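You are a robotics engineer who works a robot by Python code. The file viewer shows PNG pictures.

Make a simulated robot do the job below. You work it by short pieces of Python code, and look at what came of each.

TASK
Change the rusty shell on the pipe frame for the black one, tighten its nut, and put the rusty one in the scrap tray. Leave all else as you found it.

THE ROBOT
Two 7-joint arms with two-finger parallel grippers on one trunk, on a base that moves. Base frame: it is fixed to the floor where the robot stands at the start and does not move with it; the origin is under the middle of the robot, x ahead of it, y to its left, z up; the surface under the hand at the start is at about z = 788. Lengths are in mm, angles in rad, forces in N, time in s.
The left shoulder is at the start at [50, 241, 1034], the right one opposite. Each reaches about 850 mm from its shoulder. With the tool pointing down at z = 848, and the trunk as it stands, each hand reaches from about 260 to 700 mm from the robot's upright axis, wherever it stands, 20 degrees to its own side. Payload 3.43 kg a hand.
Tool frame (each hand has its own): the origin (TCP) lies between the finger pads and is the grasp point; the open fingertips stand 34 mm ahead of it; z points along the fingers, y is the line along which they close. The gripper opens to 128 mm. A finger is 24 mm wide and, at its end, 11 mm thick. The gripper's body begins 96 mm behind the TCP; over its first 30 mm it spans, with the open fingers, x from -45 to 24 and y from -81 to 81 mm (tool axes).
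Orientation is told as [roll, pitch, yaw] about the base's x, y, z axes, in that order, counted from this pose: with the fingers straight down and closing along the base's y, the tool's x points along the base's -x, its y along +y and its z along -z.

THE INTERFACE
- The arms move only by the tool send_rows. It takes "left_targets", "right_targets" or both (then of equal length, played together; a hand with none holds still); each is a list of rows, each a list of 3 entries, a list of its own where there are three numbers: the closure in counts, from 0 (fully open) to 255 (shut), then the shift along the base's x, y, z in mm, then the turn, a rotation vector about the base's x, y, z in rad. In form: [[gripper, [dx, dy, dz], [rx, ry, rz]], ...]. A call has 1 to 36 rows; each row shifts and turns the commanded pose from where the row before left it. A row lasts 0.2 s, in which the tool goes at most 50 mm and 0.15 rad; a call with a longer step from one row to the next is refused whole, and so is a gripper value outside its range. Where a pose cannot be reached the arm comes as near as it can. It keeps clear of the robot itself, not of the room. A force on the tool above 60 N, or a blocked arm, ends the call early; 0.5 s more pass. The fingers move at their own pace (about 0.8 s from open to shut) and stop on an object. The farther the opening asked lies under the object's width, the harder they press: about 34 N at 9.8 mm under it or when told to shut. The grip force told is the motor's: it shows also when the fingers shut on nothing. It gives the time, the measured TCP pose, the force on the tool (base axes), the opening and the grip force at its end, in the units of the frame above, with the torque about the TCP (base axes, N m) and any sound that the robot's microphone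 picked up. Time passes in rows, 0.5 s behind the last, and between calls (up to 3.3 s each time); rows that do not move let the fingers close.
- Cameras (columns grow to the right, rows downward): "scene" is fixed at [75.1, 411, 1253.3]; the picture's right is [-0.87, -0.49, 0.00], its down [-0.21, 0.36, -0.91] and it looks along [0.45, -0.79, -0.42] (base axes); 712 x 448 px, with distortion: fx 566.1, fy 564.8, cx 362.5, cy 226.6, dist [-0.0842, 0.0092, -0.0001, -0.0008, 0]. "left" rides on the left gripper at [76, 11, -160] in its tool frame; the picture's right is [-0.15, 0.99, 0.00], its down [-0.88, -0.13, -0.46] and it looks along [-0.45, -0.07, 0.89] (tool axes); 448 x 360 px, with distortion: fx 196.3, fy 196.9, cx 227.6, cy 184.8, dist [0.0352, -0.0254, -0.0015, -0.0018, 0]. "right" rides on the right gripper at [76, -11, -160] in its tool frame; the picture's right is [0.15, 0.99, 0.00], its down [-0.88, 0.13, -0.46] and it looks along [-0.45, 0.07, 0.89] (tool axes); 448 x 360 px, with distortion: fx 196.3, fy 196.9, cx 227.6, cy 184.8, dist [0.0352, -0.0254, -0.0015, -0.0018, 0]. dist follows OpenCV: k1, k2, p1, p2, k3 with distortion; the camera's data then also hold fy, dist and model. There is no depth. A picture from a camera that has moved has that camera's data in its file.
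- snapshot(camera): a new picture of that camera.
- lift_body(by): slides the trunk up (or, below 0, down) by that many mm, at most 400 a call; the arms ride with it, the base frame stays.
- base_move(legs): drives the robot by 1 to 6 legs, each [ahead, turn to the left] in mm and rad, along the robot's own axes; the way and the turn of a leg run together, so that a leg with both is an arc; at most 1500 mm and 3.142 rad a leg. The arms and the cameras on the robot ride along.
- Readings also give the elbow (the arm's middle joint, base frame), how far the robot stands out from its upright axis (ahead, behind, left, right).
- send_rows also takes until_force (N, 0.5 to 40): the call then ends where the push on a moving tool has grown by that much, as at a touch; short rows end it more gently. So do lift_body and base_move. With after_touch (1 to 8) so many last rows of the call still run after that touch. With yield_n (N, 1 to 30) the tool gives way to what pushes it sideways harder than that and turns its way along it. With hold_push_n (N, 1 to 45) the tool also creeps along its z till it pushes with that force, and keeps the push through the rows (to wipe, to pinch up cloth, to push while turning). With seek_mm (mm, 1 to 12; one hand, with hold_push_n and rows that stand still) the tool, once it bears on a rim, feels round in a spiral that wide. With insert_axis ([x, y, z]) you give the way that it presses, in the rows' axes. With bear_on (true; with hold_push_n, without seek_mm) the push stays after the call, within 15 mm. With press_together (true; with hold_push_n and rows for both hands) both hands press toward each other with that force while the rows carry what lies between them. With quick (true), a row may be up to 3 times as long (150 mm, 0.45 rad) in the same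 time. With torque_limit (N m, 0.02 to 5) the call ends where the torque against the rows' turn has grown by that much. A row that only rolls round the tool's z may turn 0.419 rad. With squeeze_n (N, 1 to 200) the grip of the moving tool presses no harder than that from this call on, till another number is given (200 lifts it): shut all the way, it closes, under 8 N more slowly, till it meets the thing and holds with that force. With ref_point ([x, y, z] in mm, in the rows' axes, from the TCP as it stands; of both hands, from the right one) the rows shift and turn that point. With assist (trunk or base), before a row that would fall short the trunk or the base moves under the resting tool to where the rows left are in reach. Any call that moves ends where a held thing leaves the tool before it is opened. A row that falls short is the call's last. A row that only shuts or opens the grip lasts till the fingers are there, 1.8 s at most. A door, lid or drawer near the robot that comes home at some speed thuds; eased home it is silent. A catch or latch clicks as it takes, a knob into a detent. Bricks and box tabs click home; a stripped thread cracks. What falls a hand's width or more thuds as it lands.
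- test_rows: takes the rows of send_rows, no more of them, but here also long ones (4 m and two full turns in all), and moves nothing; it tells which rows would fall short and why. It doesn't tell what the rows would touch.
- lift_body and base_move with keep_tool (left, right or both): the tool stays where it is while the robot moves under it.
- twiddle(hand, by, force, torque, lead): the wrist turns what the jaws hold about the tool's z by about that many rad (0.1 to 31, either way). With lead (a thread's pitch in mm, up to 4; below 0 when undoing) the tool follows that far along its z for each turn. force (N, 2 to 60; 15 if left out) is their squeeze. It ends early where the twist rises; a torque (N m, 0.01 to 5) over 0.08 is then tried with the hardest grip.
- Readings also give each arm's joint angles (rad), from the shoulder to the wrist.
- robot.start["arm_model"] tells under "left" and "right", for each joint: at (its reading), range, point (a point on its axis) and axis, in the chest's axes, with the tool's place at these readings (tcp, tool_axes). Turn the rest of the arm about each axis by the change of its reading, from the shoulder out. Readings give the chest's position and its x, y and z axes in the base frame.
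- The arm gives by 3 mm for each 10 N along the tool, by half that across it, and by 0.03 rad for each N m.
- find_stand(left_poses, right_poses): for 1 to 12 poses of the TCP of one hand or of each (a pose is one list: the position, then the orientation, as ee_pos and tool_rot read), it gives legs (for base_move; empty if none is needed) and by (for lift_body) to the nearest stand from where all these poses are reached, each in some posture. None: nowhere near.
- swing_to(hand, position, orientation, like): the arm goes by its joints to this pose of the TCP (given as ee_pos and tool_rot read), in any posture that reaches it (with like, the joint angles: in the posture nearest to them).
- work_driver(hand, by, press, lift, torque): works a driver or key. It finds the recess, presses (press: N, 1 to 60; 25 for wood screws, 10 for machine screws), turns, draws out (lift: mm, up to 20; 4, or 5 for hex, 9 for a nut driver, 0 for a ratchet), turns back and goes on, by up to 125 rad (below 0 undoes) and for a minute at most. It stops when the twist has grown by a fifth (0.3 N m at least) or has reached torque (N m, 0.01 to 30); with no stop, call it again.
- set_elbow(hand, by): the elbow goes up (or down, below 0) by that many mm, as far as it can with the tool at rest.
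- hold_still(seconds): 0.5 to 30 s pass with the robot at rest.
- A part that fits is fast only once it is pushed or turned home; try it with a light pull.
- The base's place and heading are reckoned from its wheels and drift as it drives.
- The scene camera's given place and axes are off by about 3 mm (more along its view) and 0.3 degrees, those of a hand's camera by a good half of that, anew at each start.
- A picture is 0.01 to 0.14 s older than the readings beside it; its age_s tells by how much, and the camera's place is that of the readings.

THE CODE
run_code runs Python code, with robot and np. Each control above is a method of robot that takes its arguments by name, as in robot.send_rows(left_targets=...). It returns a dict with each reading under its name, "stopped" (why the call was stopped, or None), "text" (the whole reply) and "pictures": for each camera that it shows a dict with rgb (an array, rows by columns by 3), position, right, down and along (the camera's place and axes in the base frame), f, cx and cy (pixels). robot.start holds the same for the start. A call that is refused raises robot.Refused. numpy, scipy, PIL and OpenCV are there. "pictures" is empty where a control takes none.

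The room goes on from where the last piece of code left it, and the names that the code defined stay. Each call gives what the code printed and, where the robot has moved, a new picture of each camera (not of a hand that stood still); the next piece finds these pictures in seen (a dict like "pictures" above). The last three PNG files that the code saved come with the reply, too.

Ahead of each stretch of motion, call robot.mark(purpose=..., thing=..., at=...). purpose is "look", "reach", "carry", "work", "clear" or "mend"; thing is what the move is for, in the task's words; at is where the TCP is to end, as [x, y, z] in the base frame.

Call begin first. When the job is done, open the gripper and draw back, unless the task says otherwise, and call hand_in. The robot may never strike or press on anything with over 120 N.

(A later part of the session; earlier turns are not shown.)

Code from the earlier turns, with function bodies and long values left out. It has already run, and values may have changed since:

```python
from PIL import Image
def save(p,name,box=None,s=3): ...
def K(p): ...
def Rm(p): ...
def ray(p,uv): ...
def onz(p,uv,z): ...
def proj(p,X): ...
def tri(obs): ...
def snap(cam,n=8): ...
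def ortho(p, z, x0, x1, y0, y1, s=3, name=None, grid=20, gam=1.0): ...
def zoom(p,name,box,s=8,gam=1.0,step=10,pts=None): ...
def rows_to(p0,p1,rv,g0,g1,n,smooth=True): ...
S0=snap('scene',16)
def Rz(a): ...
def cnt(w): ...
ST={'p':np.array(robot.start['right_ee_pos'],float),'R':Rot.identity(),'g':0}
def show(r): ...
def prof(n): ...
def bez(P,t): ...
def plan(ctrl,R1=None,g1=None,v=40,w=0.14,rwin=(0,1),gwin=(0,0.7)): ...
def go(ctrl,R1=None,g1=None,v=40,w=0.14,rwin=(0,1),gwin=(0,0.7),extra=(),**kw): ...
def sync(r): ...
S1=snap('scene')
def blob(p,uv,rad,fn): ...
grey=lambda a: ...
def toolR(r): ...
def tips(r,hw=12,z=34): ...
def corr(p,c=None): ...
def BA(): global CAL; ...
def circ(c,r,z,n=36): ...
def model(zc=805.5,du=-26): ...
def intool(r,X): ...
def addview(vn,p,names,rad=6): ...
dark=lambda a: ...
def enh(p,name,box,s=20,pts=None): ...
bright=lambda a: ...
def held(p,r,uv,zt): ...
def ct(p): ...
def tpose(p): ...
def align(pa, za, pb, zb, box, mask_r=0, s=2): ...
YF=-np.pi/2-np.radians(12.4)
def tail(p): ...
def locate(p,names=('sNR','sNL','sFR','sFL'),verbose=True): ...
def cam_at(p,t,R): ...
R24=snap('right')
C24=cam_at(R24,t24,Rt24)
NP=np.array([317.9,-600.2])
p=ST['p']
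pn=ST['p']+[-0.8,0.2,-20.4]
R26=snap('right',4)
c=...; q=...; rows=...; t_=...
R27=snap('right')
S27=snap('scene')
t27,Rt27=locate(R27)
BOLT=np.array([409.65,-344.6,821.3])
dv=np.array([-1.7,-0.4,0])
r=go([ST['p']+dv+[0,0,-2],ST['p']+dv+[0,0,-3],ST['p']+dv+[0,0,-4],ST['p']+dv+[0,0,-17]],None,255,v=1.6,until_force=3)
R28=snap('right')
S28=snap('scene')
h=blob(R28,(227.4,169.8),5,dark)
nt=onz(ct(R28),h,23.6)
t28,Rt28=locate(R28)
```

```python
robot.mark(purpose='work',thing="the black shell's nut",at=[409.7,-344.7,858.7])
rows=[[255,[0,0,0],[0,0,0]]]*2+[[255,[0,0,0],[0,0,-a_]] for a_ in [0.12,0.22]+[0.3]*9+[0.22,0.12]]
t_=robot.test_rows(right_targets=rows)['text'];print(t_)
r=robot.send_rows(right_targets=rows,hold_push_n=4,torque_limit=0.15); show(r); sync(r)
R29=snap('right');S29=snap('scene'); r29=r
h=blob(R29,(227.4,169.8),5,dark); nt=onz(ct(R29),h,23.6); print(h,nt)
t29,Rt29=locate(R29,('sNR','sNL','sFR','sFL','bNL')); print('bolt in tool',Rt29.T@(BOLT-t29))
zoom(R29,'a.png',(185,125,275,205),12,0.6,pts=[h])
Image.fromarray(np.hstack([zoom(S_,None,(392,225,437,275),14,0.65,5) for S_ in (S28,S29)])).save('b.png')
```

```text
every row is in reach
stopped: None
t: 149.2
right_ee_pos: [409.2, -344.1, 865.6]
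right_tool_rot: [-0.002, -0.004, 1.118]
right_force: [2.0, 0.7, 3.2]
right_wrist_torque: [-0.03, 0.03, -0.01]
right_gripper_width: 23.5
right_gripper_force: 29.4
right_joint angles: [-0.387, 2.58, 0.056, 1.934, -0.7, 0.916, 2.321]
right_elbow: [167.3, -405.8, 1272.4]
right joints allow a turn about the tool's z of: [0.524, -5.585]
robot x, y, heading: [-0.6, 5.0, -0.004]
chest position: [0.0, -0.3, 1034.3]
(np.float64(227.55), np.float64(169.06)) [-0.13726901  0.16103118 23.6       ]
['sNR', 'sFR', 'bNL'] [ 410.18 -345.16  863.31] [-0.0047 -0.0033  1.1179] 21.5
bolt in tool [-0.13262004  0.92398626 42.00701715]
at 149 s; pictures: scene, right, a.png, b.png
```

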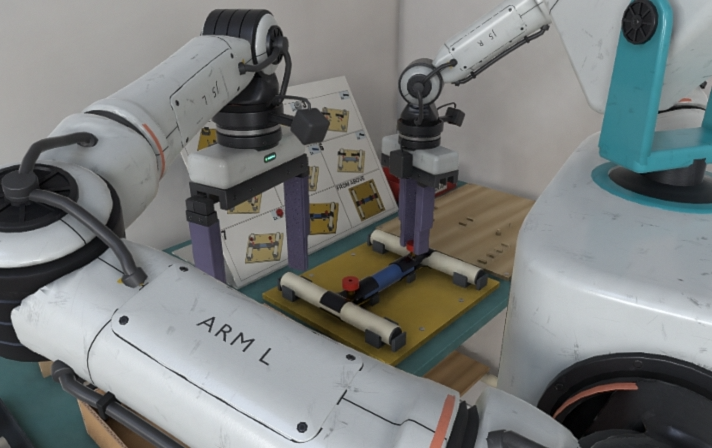

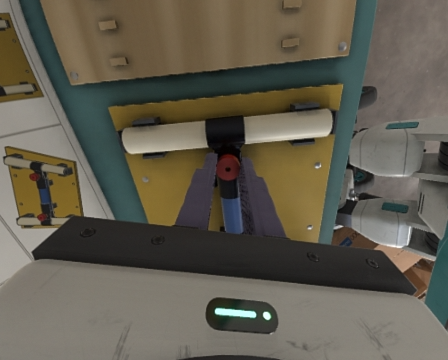

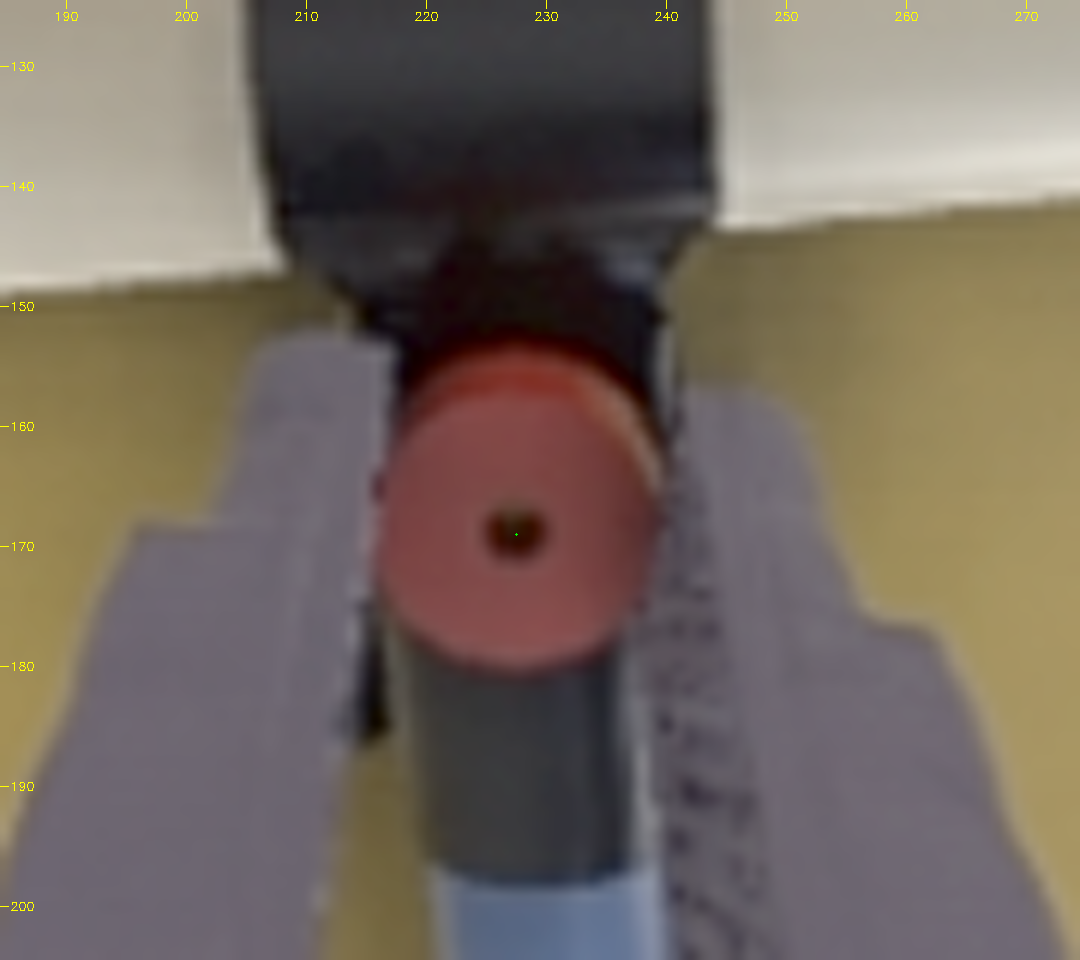

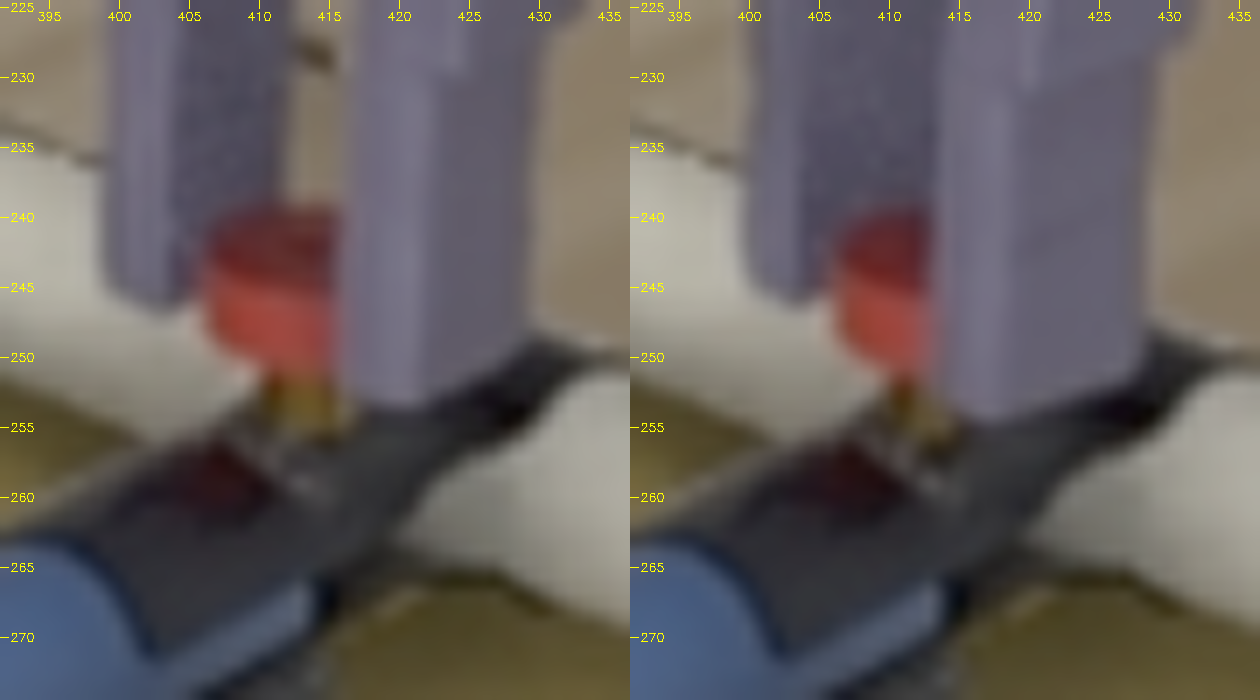

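```python
r=robot.send_rows(right_targets=[[255,[0,0,0.8],[0,0,0]]]*3+[[255,[0,0,0],[0,0,0]]]*2); show(r)
R30=snap('right');S30=snap('scene')
t30,Rt30=locate(R30,('sNR','sNL','sFR','sFL','bNL'))
Image.fromarray(np.hstack([zoom(S_,None,(392,225,437,275),14,0.65,5) for S_ in (S29,S30)])).save('b.png')
```

```text
stopped: None
t: 150.2
right_ee_pos: [409.2, -344.2, 865.6]
right_tool_rot: [-0.002, -0.004, 1.118]
right_force: [3.0, 1.7, -1.7]
right_mean force: [2.98, 1.77, -2.39]
right_wrist_torque: [0.0, -0.09, 0.07]
right_gripper_width: 23.5
right_gripper_force: 29.8
right_joint angles: [-0.391, 2.522, 0.099, 1.936, -0.771, 0.955, 2.377]
right_elbow: [162.7, -420.2, 1261.6]
right joints allow a turn about the tool's z of: [0.524, -5.585]
robot x, y, heading: [-0.6, 5.0, -0.004]
chest position: [0.4, -0.5, 1034.6]
['sNR', 'sFR', 'bNL'] [ 410.21 -345.16  863.32] [-0.004  -0.0041  1.1169] 18.8
at 150 s; pictures: scene, b.png
```

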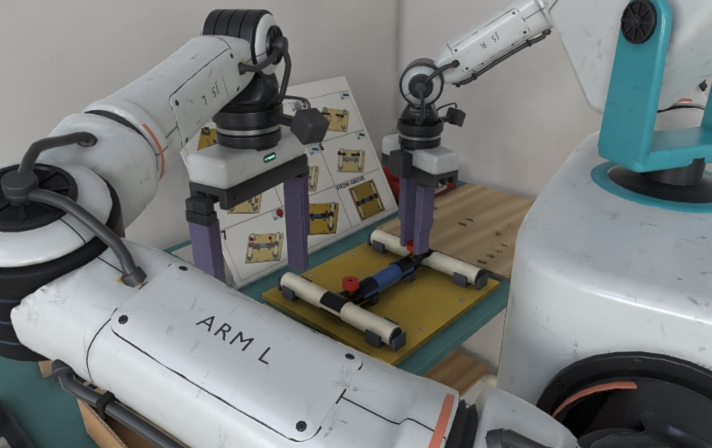

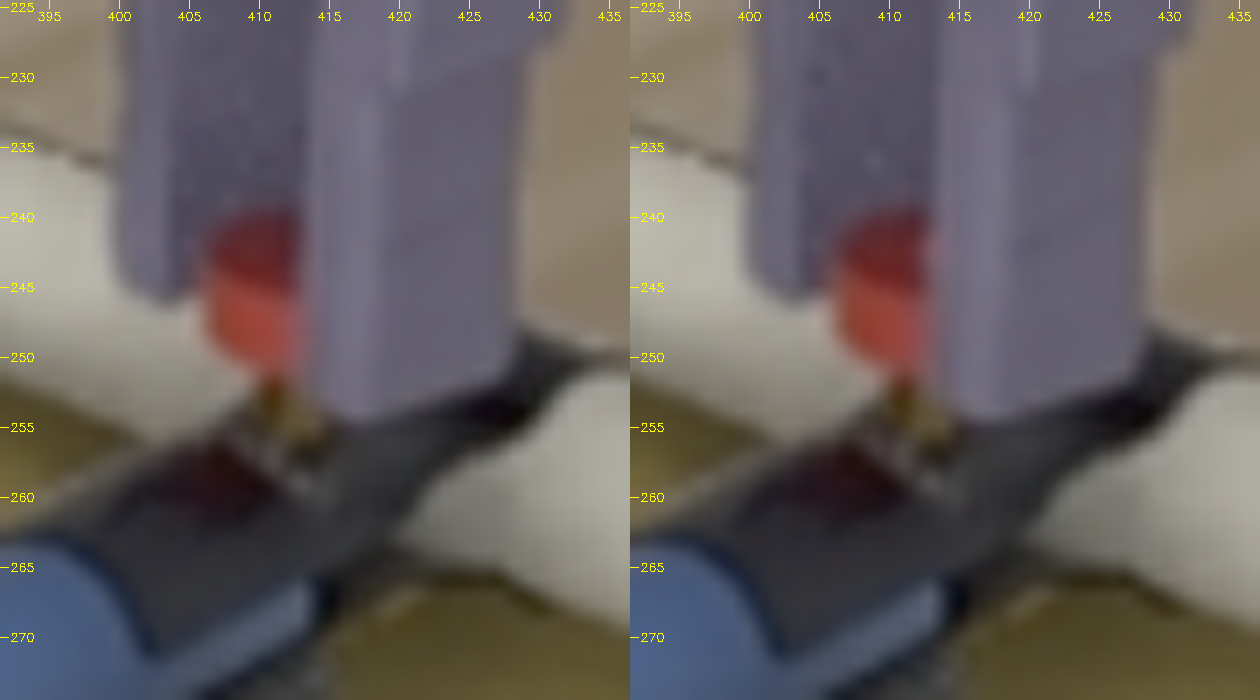

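```python
g=cnt(33); A_=[0.15,0.3]+[0.41]*10+[0.3,0.15]
rows=[[g,[0,0,0],[0,0,0]]]+[[g,[0,0,0],[0,0,a_]] for a_ in A_[:-1]]+[[g,[0.4,0.2,-1.0],[0,0,0.14]]]
t_=robot.test_rows(right_targets=rows)['text'];print(t_)
r=robot.send_rows(right_targets=rows); show(r); sync(r); ST['g']=g
R31=snap('right',4); h=blob(R31,(227.4,169.8),5,dark); t31,Rt31=locate(R31); nt=onz(ct(R31),h,t31[2]-840.2); print(h,nt)
if np.hypot(*nt[:2])<1.3:
    r=robot.twiddle(hand='right',by=31,force=15,lead=1.0,torque=0.4); show(r); sync(r)
R32=snap('right');S32=snap('scene'); r32=r
h=blob(R32,(227.4,169.8),5,dark); print(h)
t32,Rt32=locate(R32)
zoom(R32,'a.png',(185,125,275,205),12,0.6,pts=[h])
Image.fromarray(np.hstack([zoom(S_,None,(392,225,437,275),14,0.65,5) for S_ in (S1,S32)])).save('b.png')
```

```text
every row is in reach
stopped: None
t: 154.3
right_ee_pos: [408.9, -344.5, 865.4]
right_tool_rot: [0.0, 0.001, -0.176]
right_force: [0.6, 0.7, -0.7]
right_wrist_torque: [-0.01, 0.0, 0.02]
right_gripper_width: 33.6
right_gripper_force: 0.1
right_joint angles: [-0.73, 2.039, 0.757, 1.93, -1.257, 1.428, -2.309]
right_elbow: [161.5, -512.3, 1137.0]
right joints allow a turn about the tool's z of: [5.585, -0.698]
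robot x, y, heading: [-0.6, 5.0, -0.004]
chest position: [0.1, -0.5, 1034.2]
['sNR', 'sNL'] [ 409.25 -345.6   863.89] [-0.0013  0.0015 -0.1762] 2.2
(np.float64(227.66), np.float64(169.74)) [-0.8891148   0.38284836 23.69117671]
stopped: the twist at the wrist rose to the torque asked for
t: 232.6
right_ee_pos: [409.6, -344.6, 861.6]
right_tool_rot: [-0.006, -0.01, 2.188]
right_force: [0.0, -0.9, -0.2]
right_mean force: [0.08, 0.07, -0.18]
right_wrist_torque: [0.01, 0.01, 0.02]
right_gripper_width: 38.6
right_gripper_force: 0.0
right_joint angles: [-0.424, 2.403, 0.197, 1.93, -0.899, 1.04, 1.393]
right_elbow: [164.6, -446.6, 1235.8]
robot x, y, heading: [-0.6, 5.0, -0.004]
chest position: [0.1, -0.5, 1034.1]
fingers rolled: 29.845
strokes: 13
stopped: the twist at the wrist rose to the torque asked for
(np.float64(227.49), np.float64(168.28))
['sFR', 'sFL'] [ 409.93 -345.14  860.42] [-0.005  -0.0074  2.1874] 8.4
at 233 s; pictures: scene, right, a.png, b.png
```

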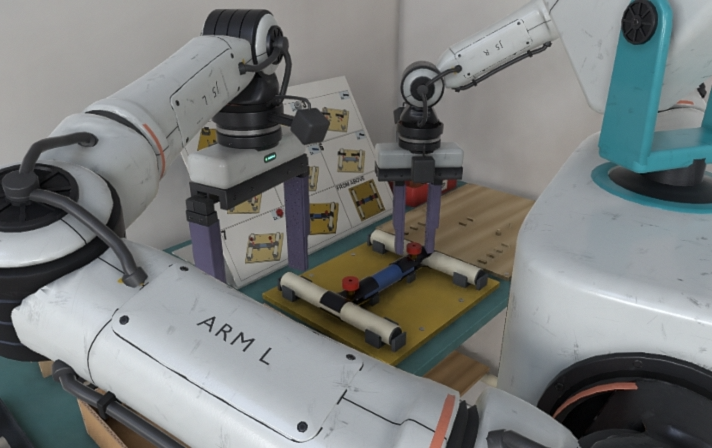

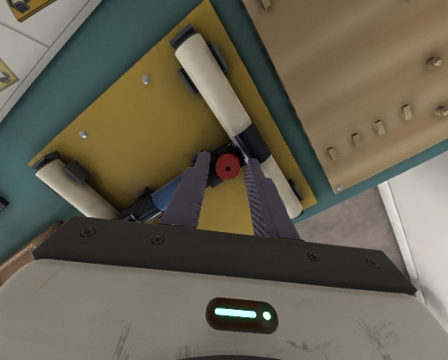

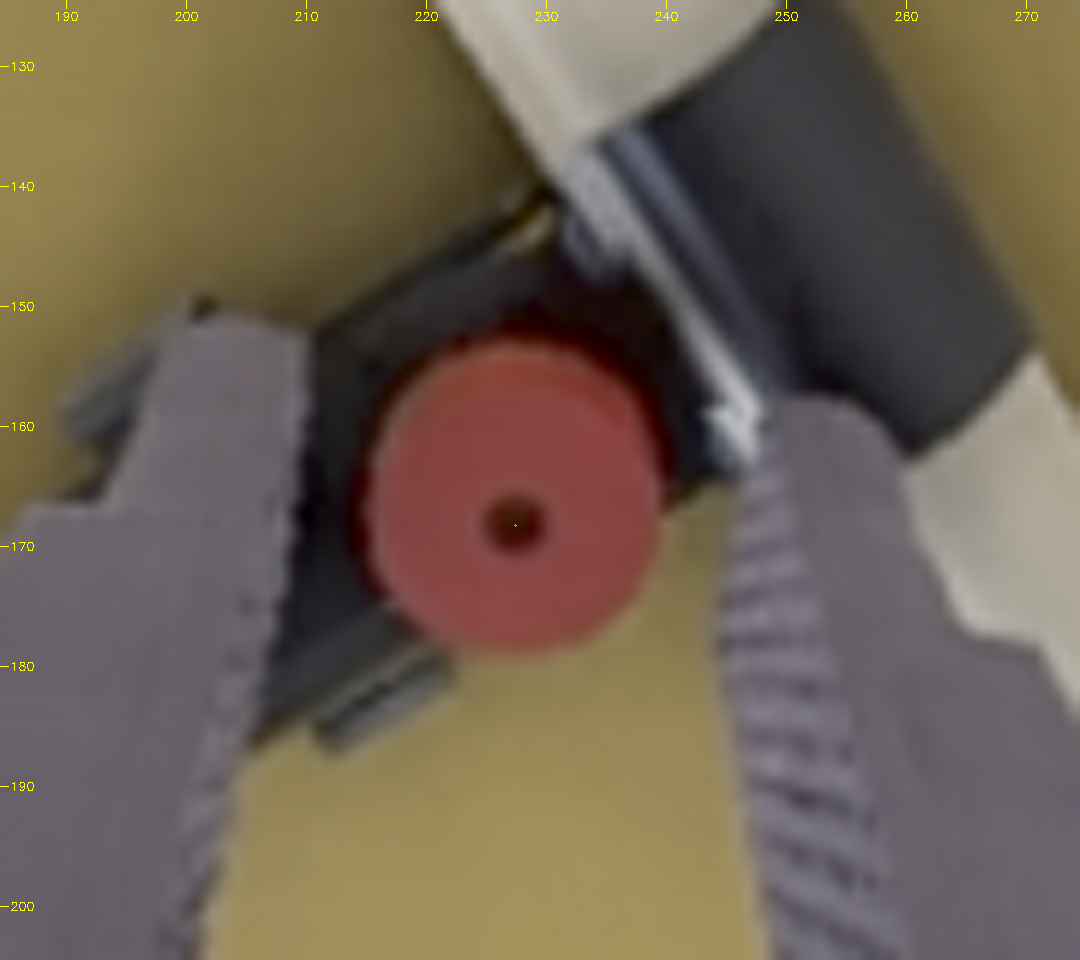

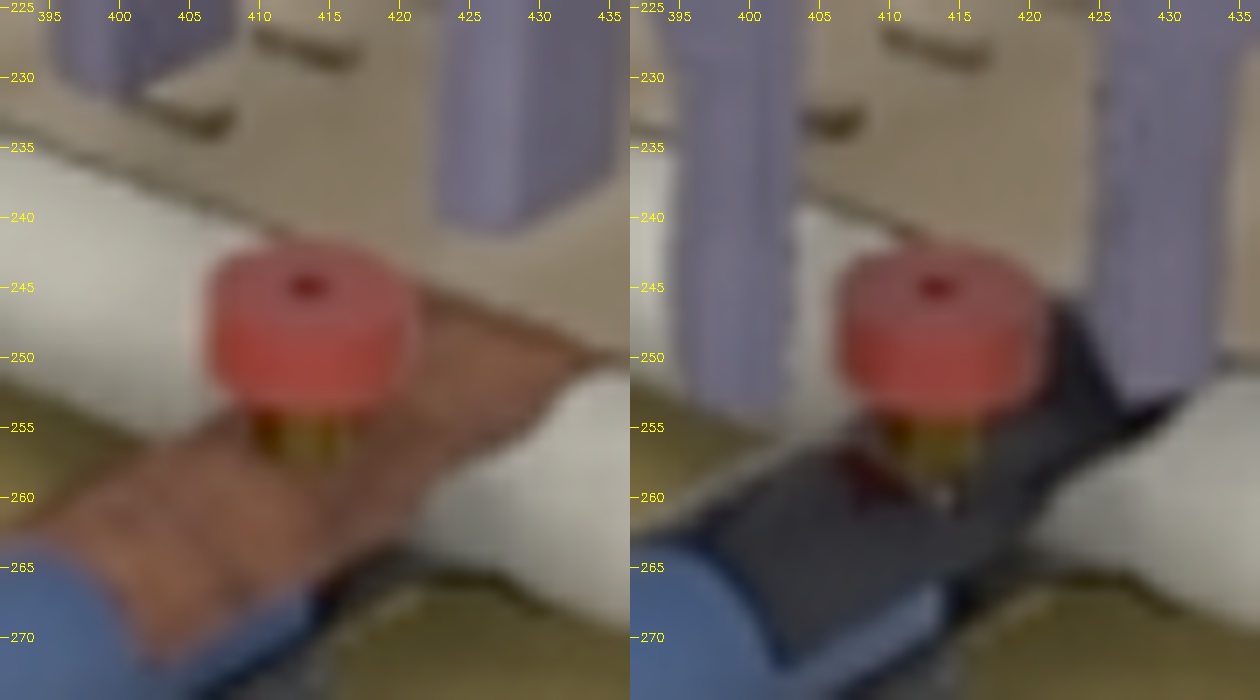

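```python
robot.mark(purpose='clear',thing="the tightened nut on the pipe frame",at=[360,-375,985])
ST['g']=cnt(38.6); p=ST['p']
c=[[p[0],p[1],930],[p[0],p[1],965],[360,-375,985]]
rows=plan(c,Rz(2.188),0,v=34,gwin=(0.2,0.8))[0]
t_=robot.test_rows(right_targets=rows)['text'];print(t_)
if t_.startswith('every'): r=go(c,Rz(2.188),0,v=34,gwin=(0.2,0.8))
R33=snap('right');S33=snap('scene')
Image.fromarray(np.vstack([zoom(S_,None,(250,145,540,370),3.6,0.75,50) for S_ in (S0,S33)])).save('a.png')
zoom(S33,'b.png',(330,150,470,320),7,0.65)
save(R33,'c.png',(60,20,400,260),3.5)
```

```text
every row is in reach
stopped: None
t: 234.4
right_ee_pos: [361.1, -374.8, 984.7]
right_tool_rot: [-0.004, 0.001, 2.19]
right_force: [-0.7, -0.2, 0.1]
right_wrist_torque: [-0.02, -0.03, -0.02]
right_gripper_width: 127.5
right_gripper_force: 0.0
right_joint angles: [-0.038, 2.257, 0.223, 1.909, -0.871, 1.482, 1.351]
right_elbow: [78.4, -475.5, 1231.6]
right joints allow a turn about the tool's z of: [1.745, -4.538]
robot x, y, heading: [-0.6, 5.0, -0.004]
chest position: [0.1, -0.5, 1034.1]
at 234 s; pictures: scene, right, a.png, b.png, c.png
```

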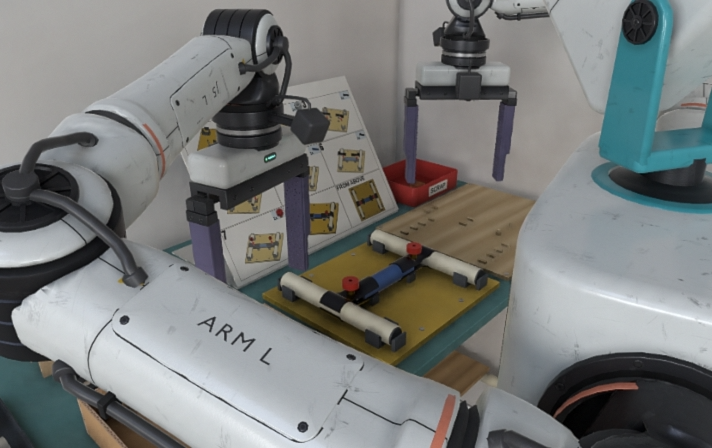

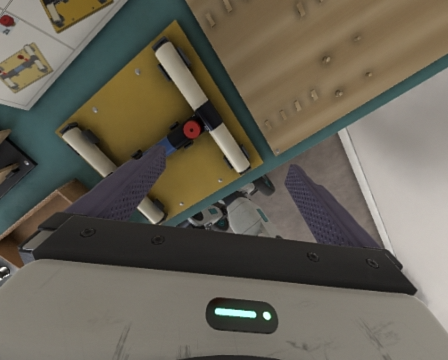

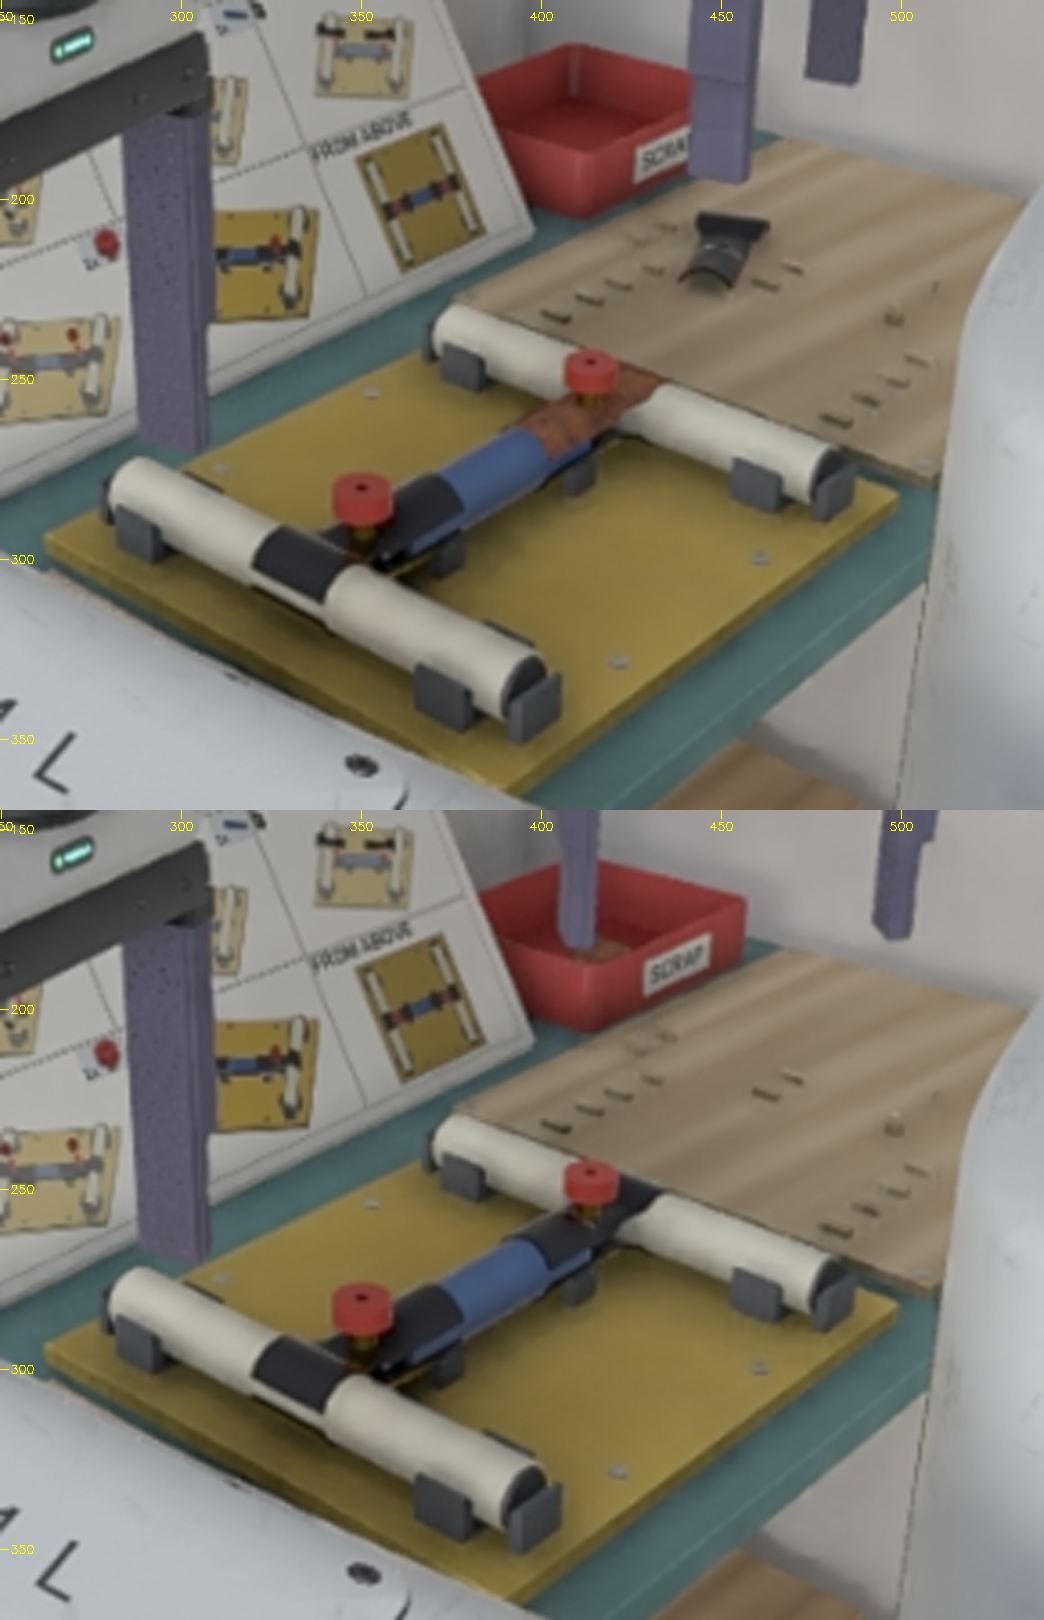

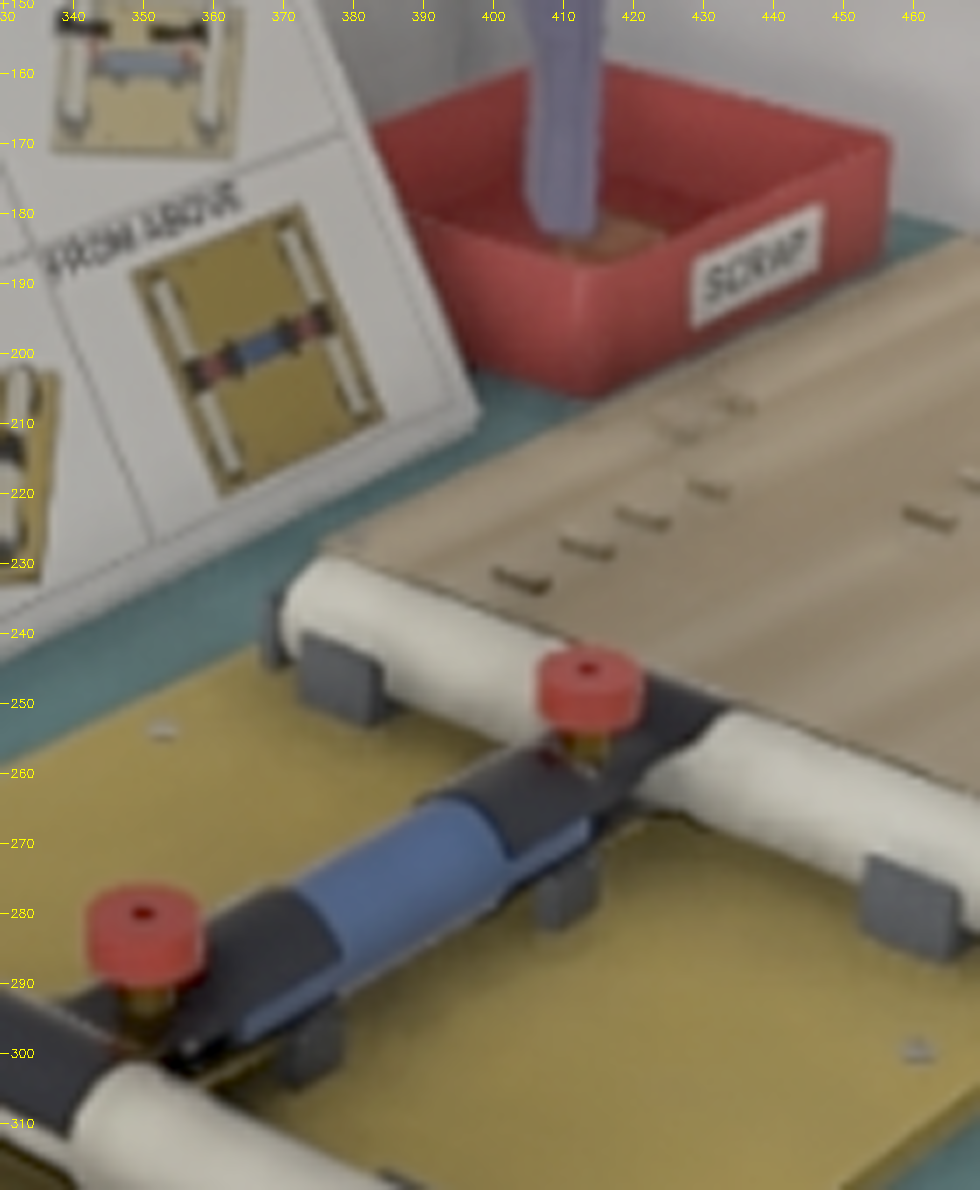

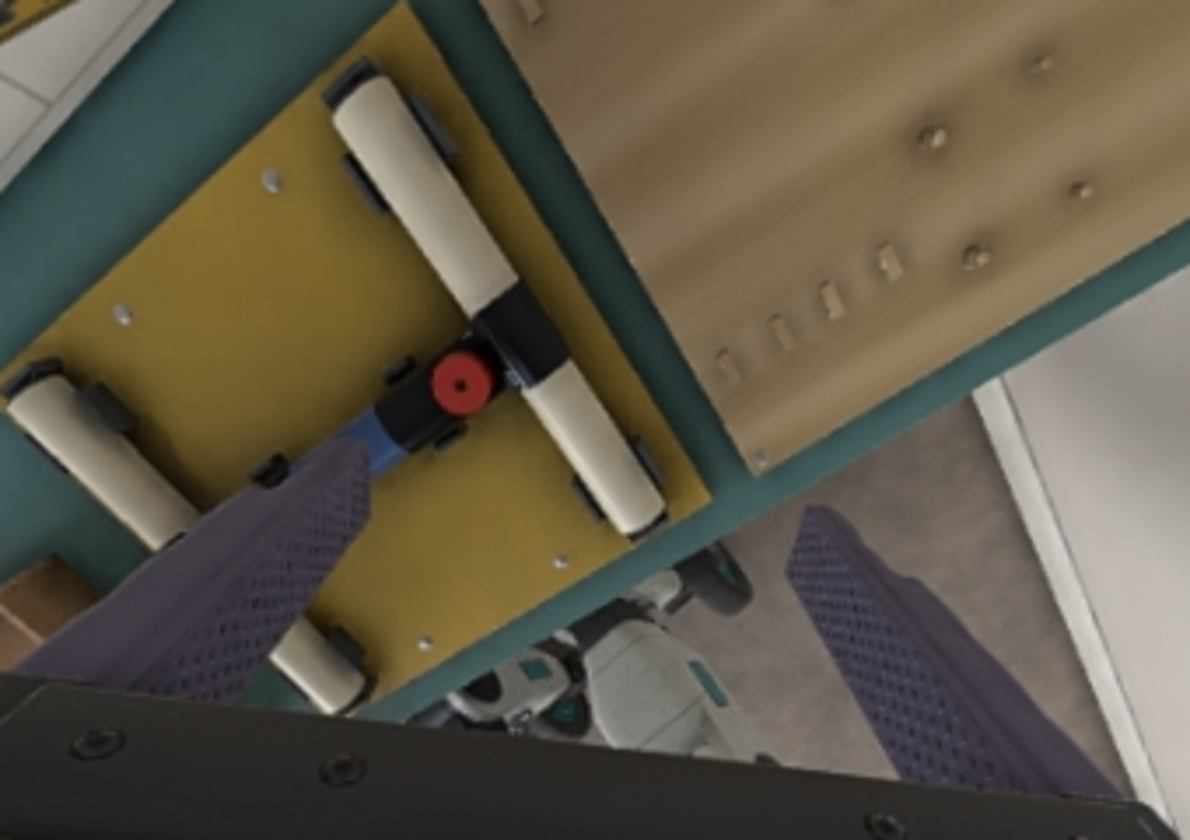

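Request:
hand_in()

```text
Handed in.
```

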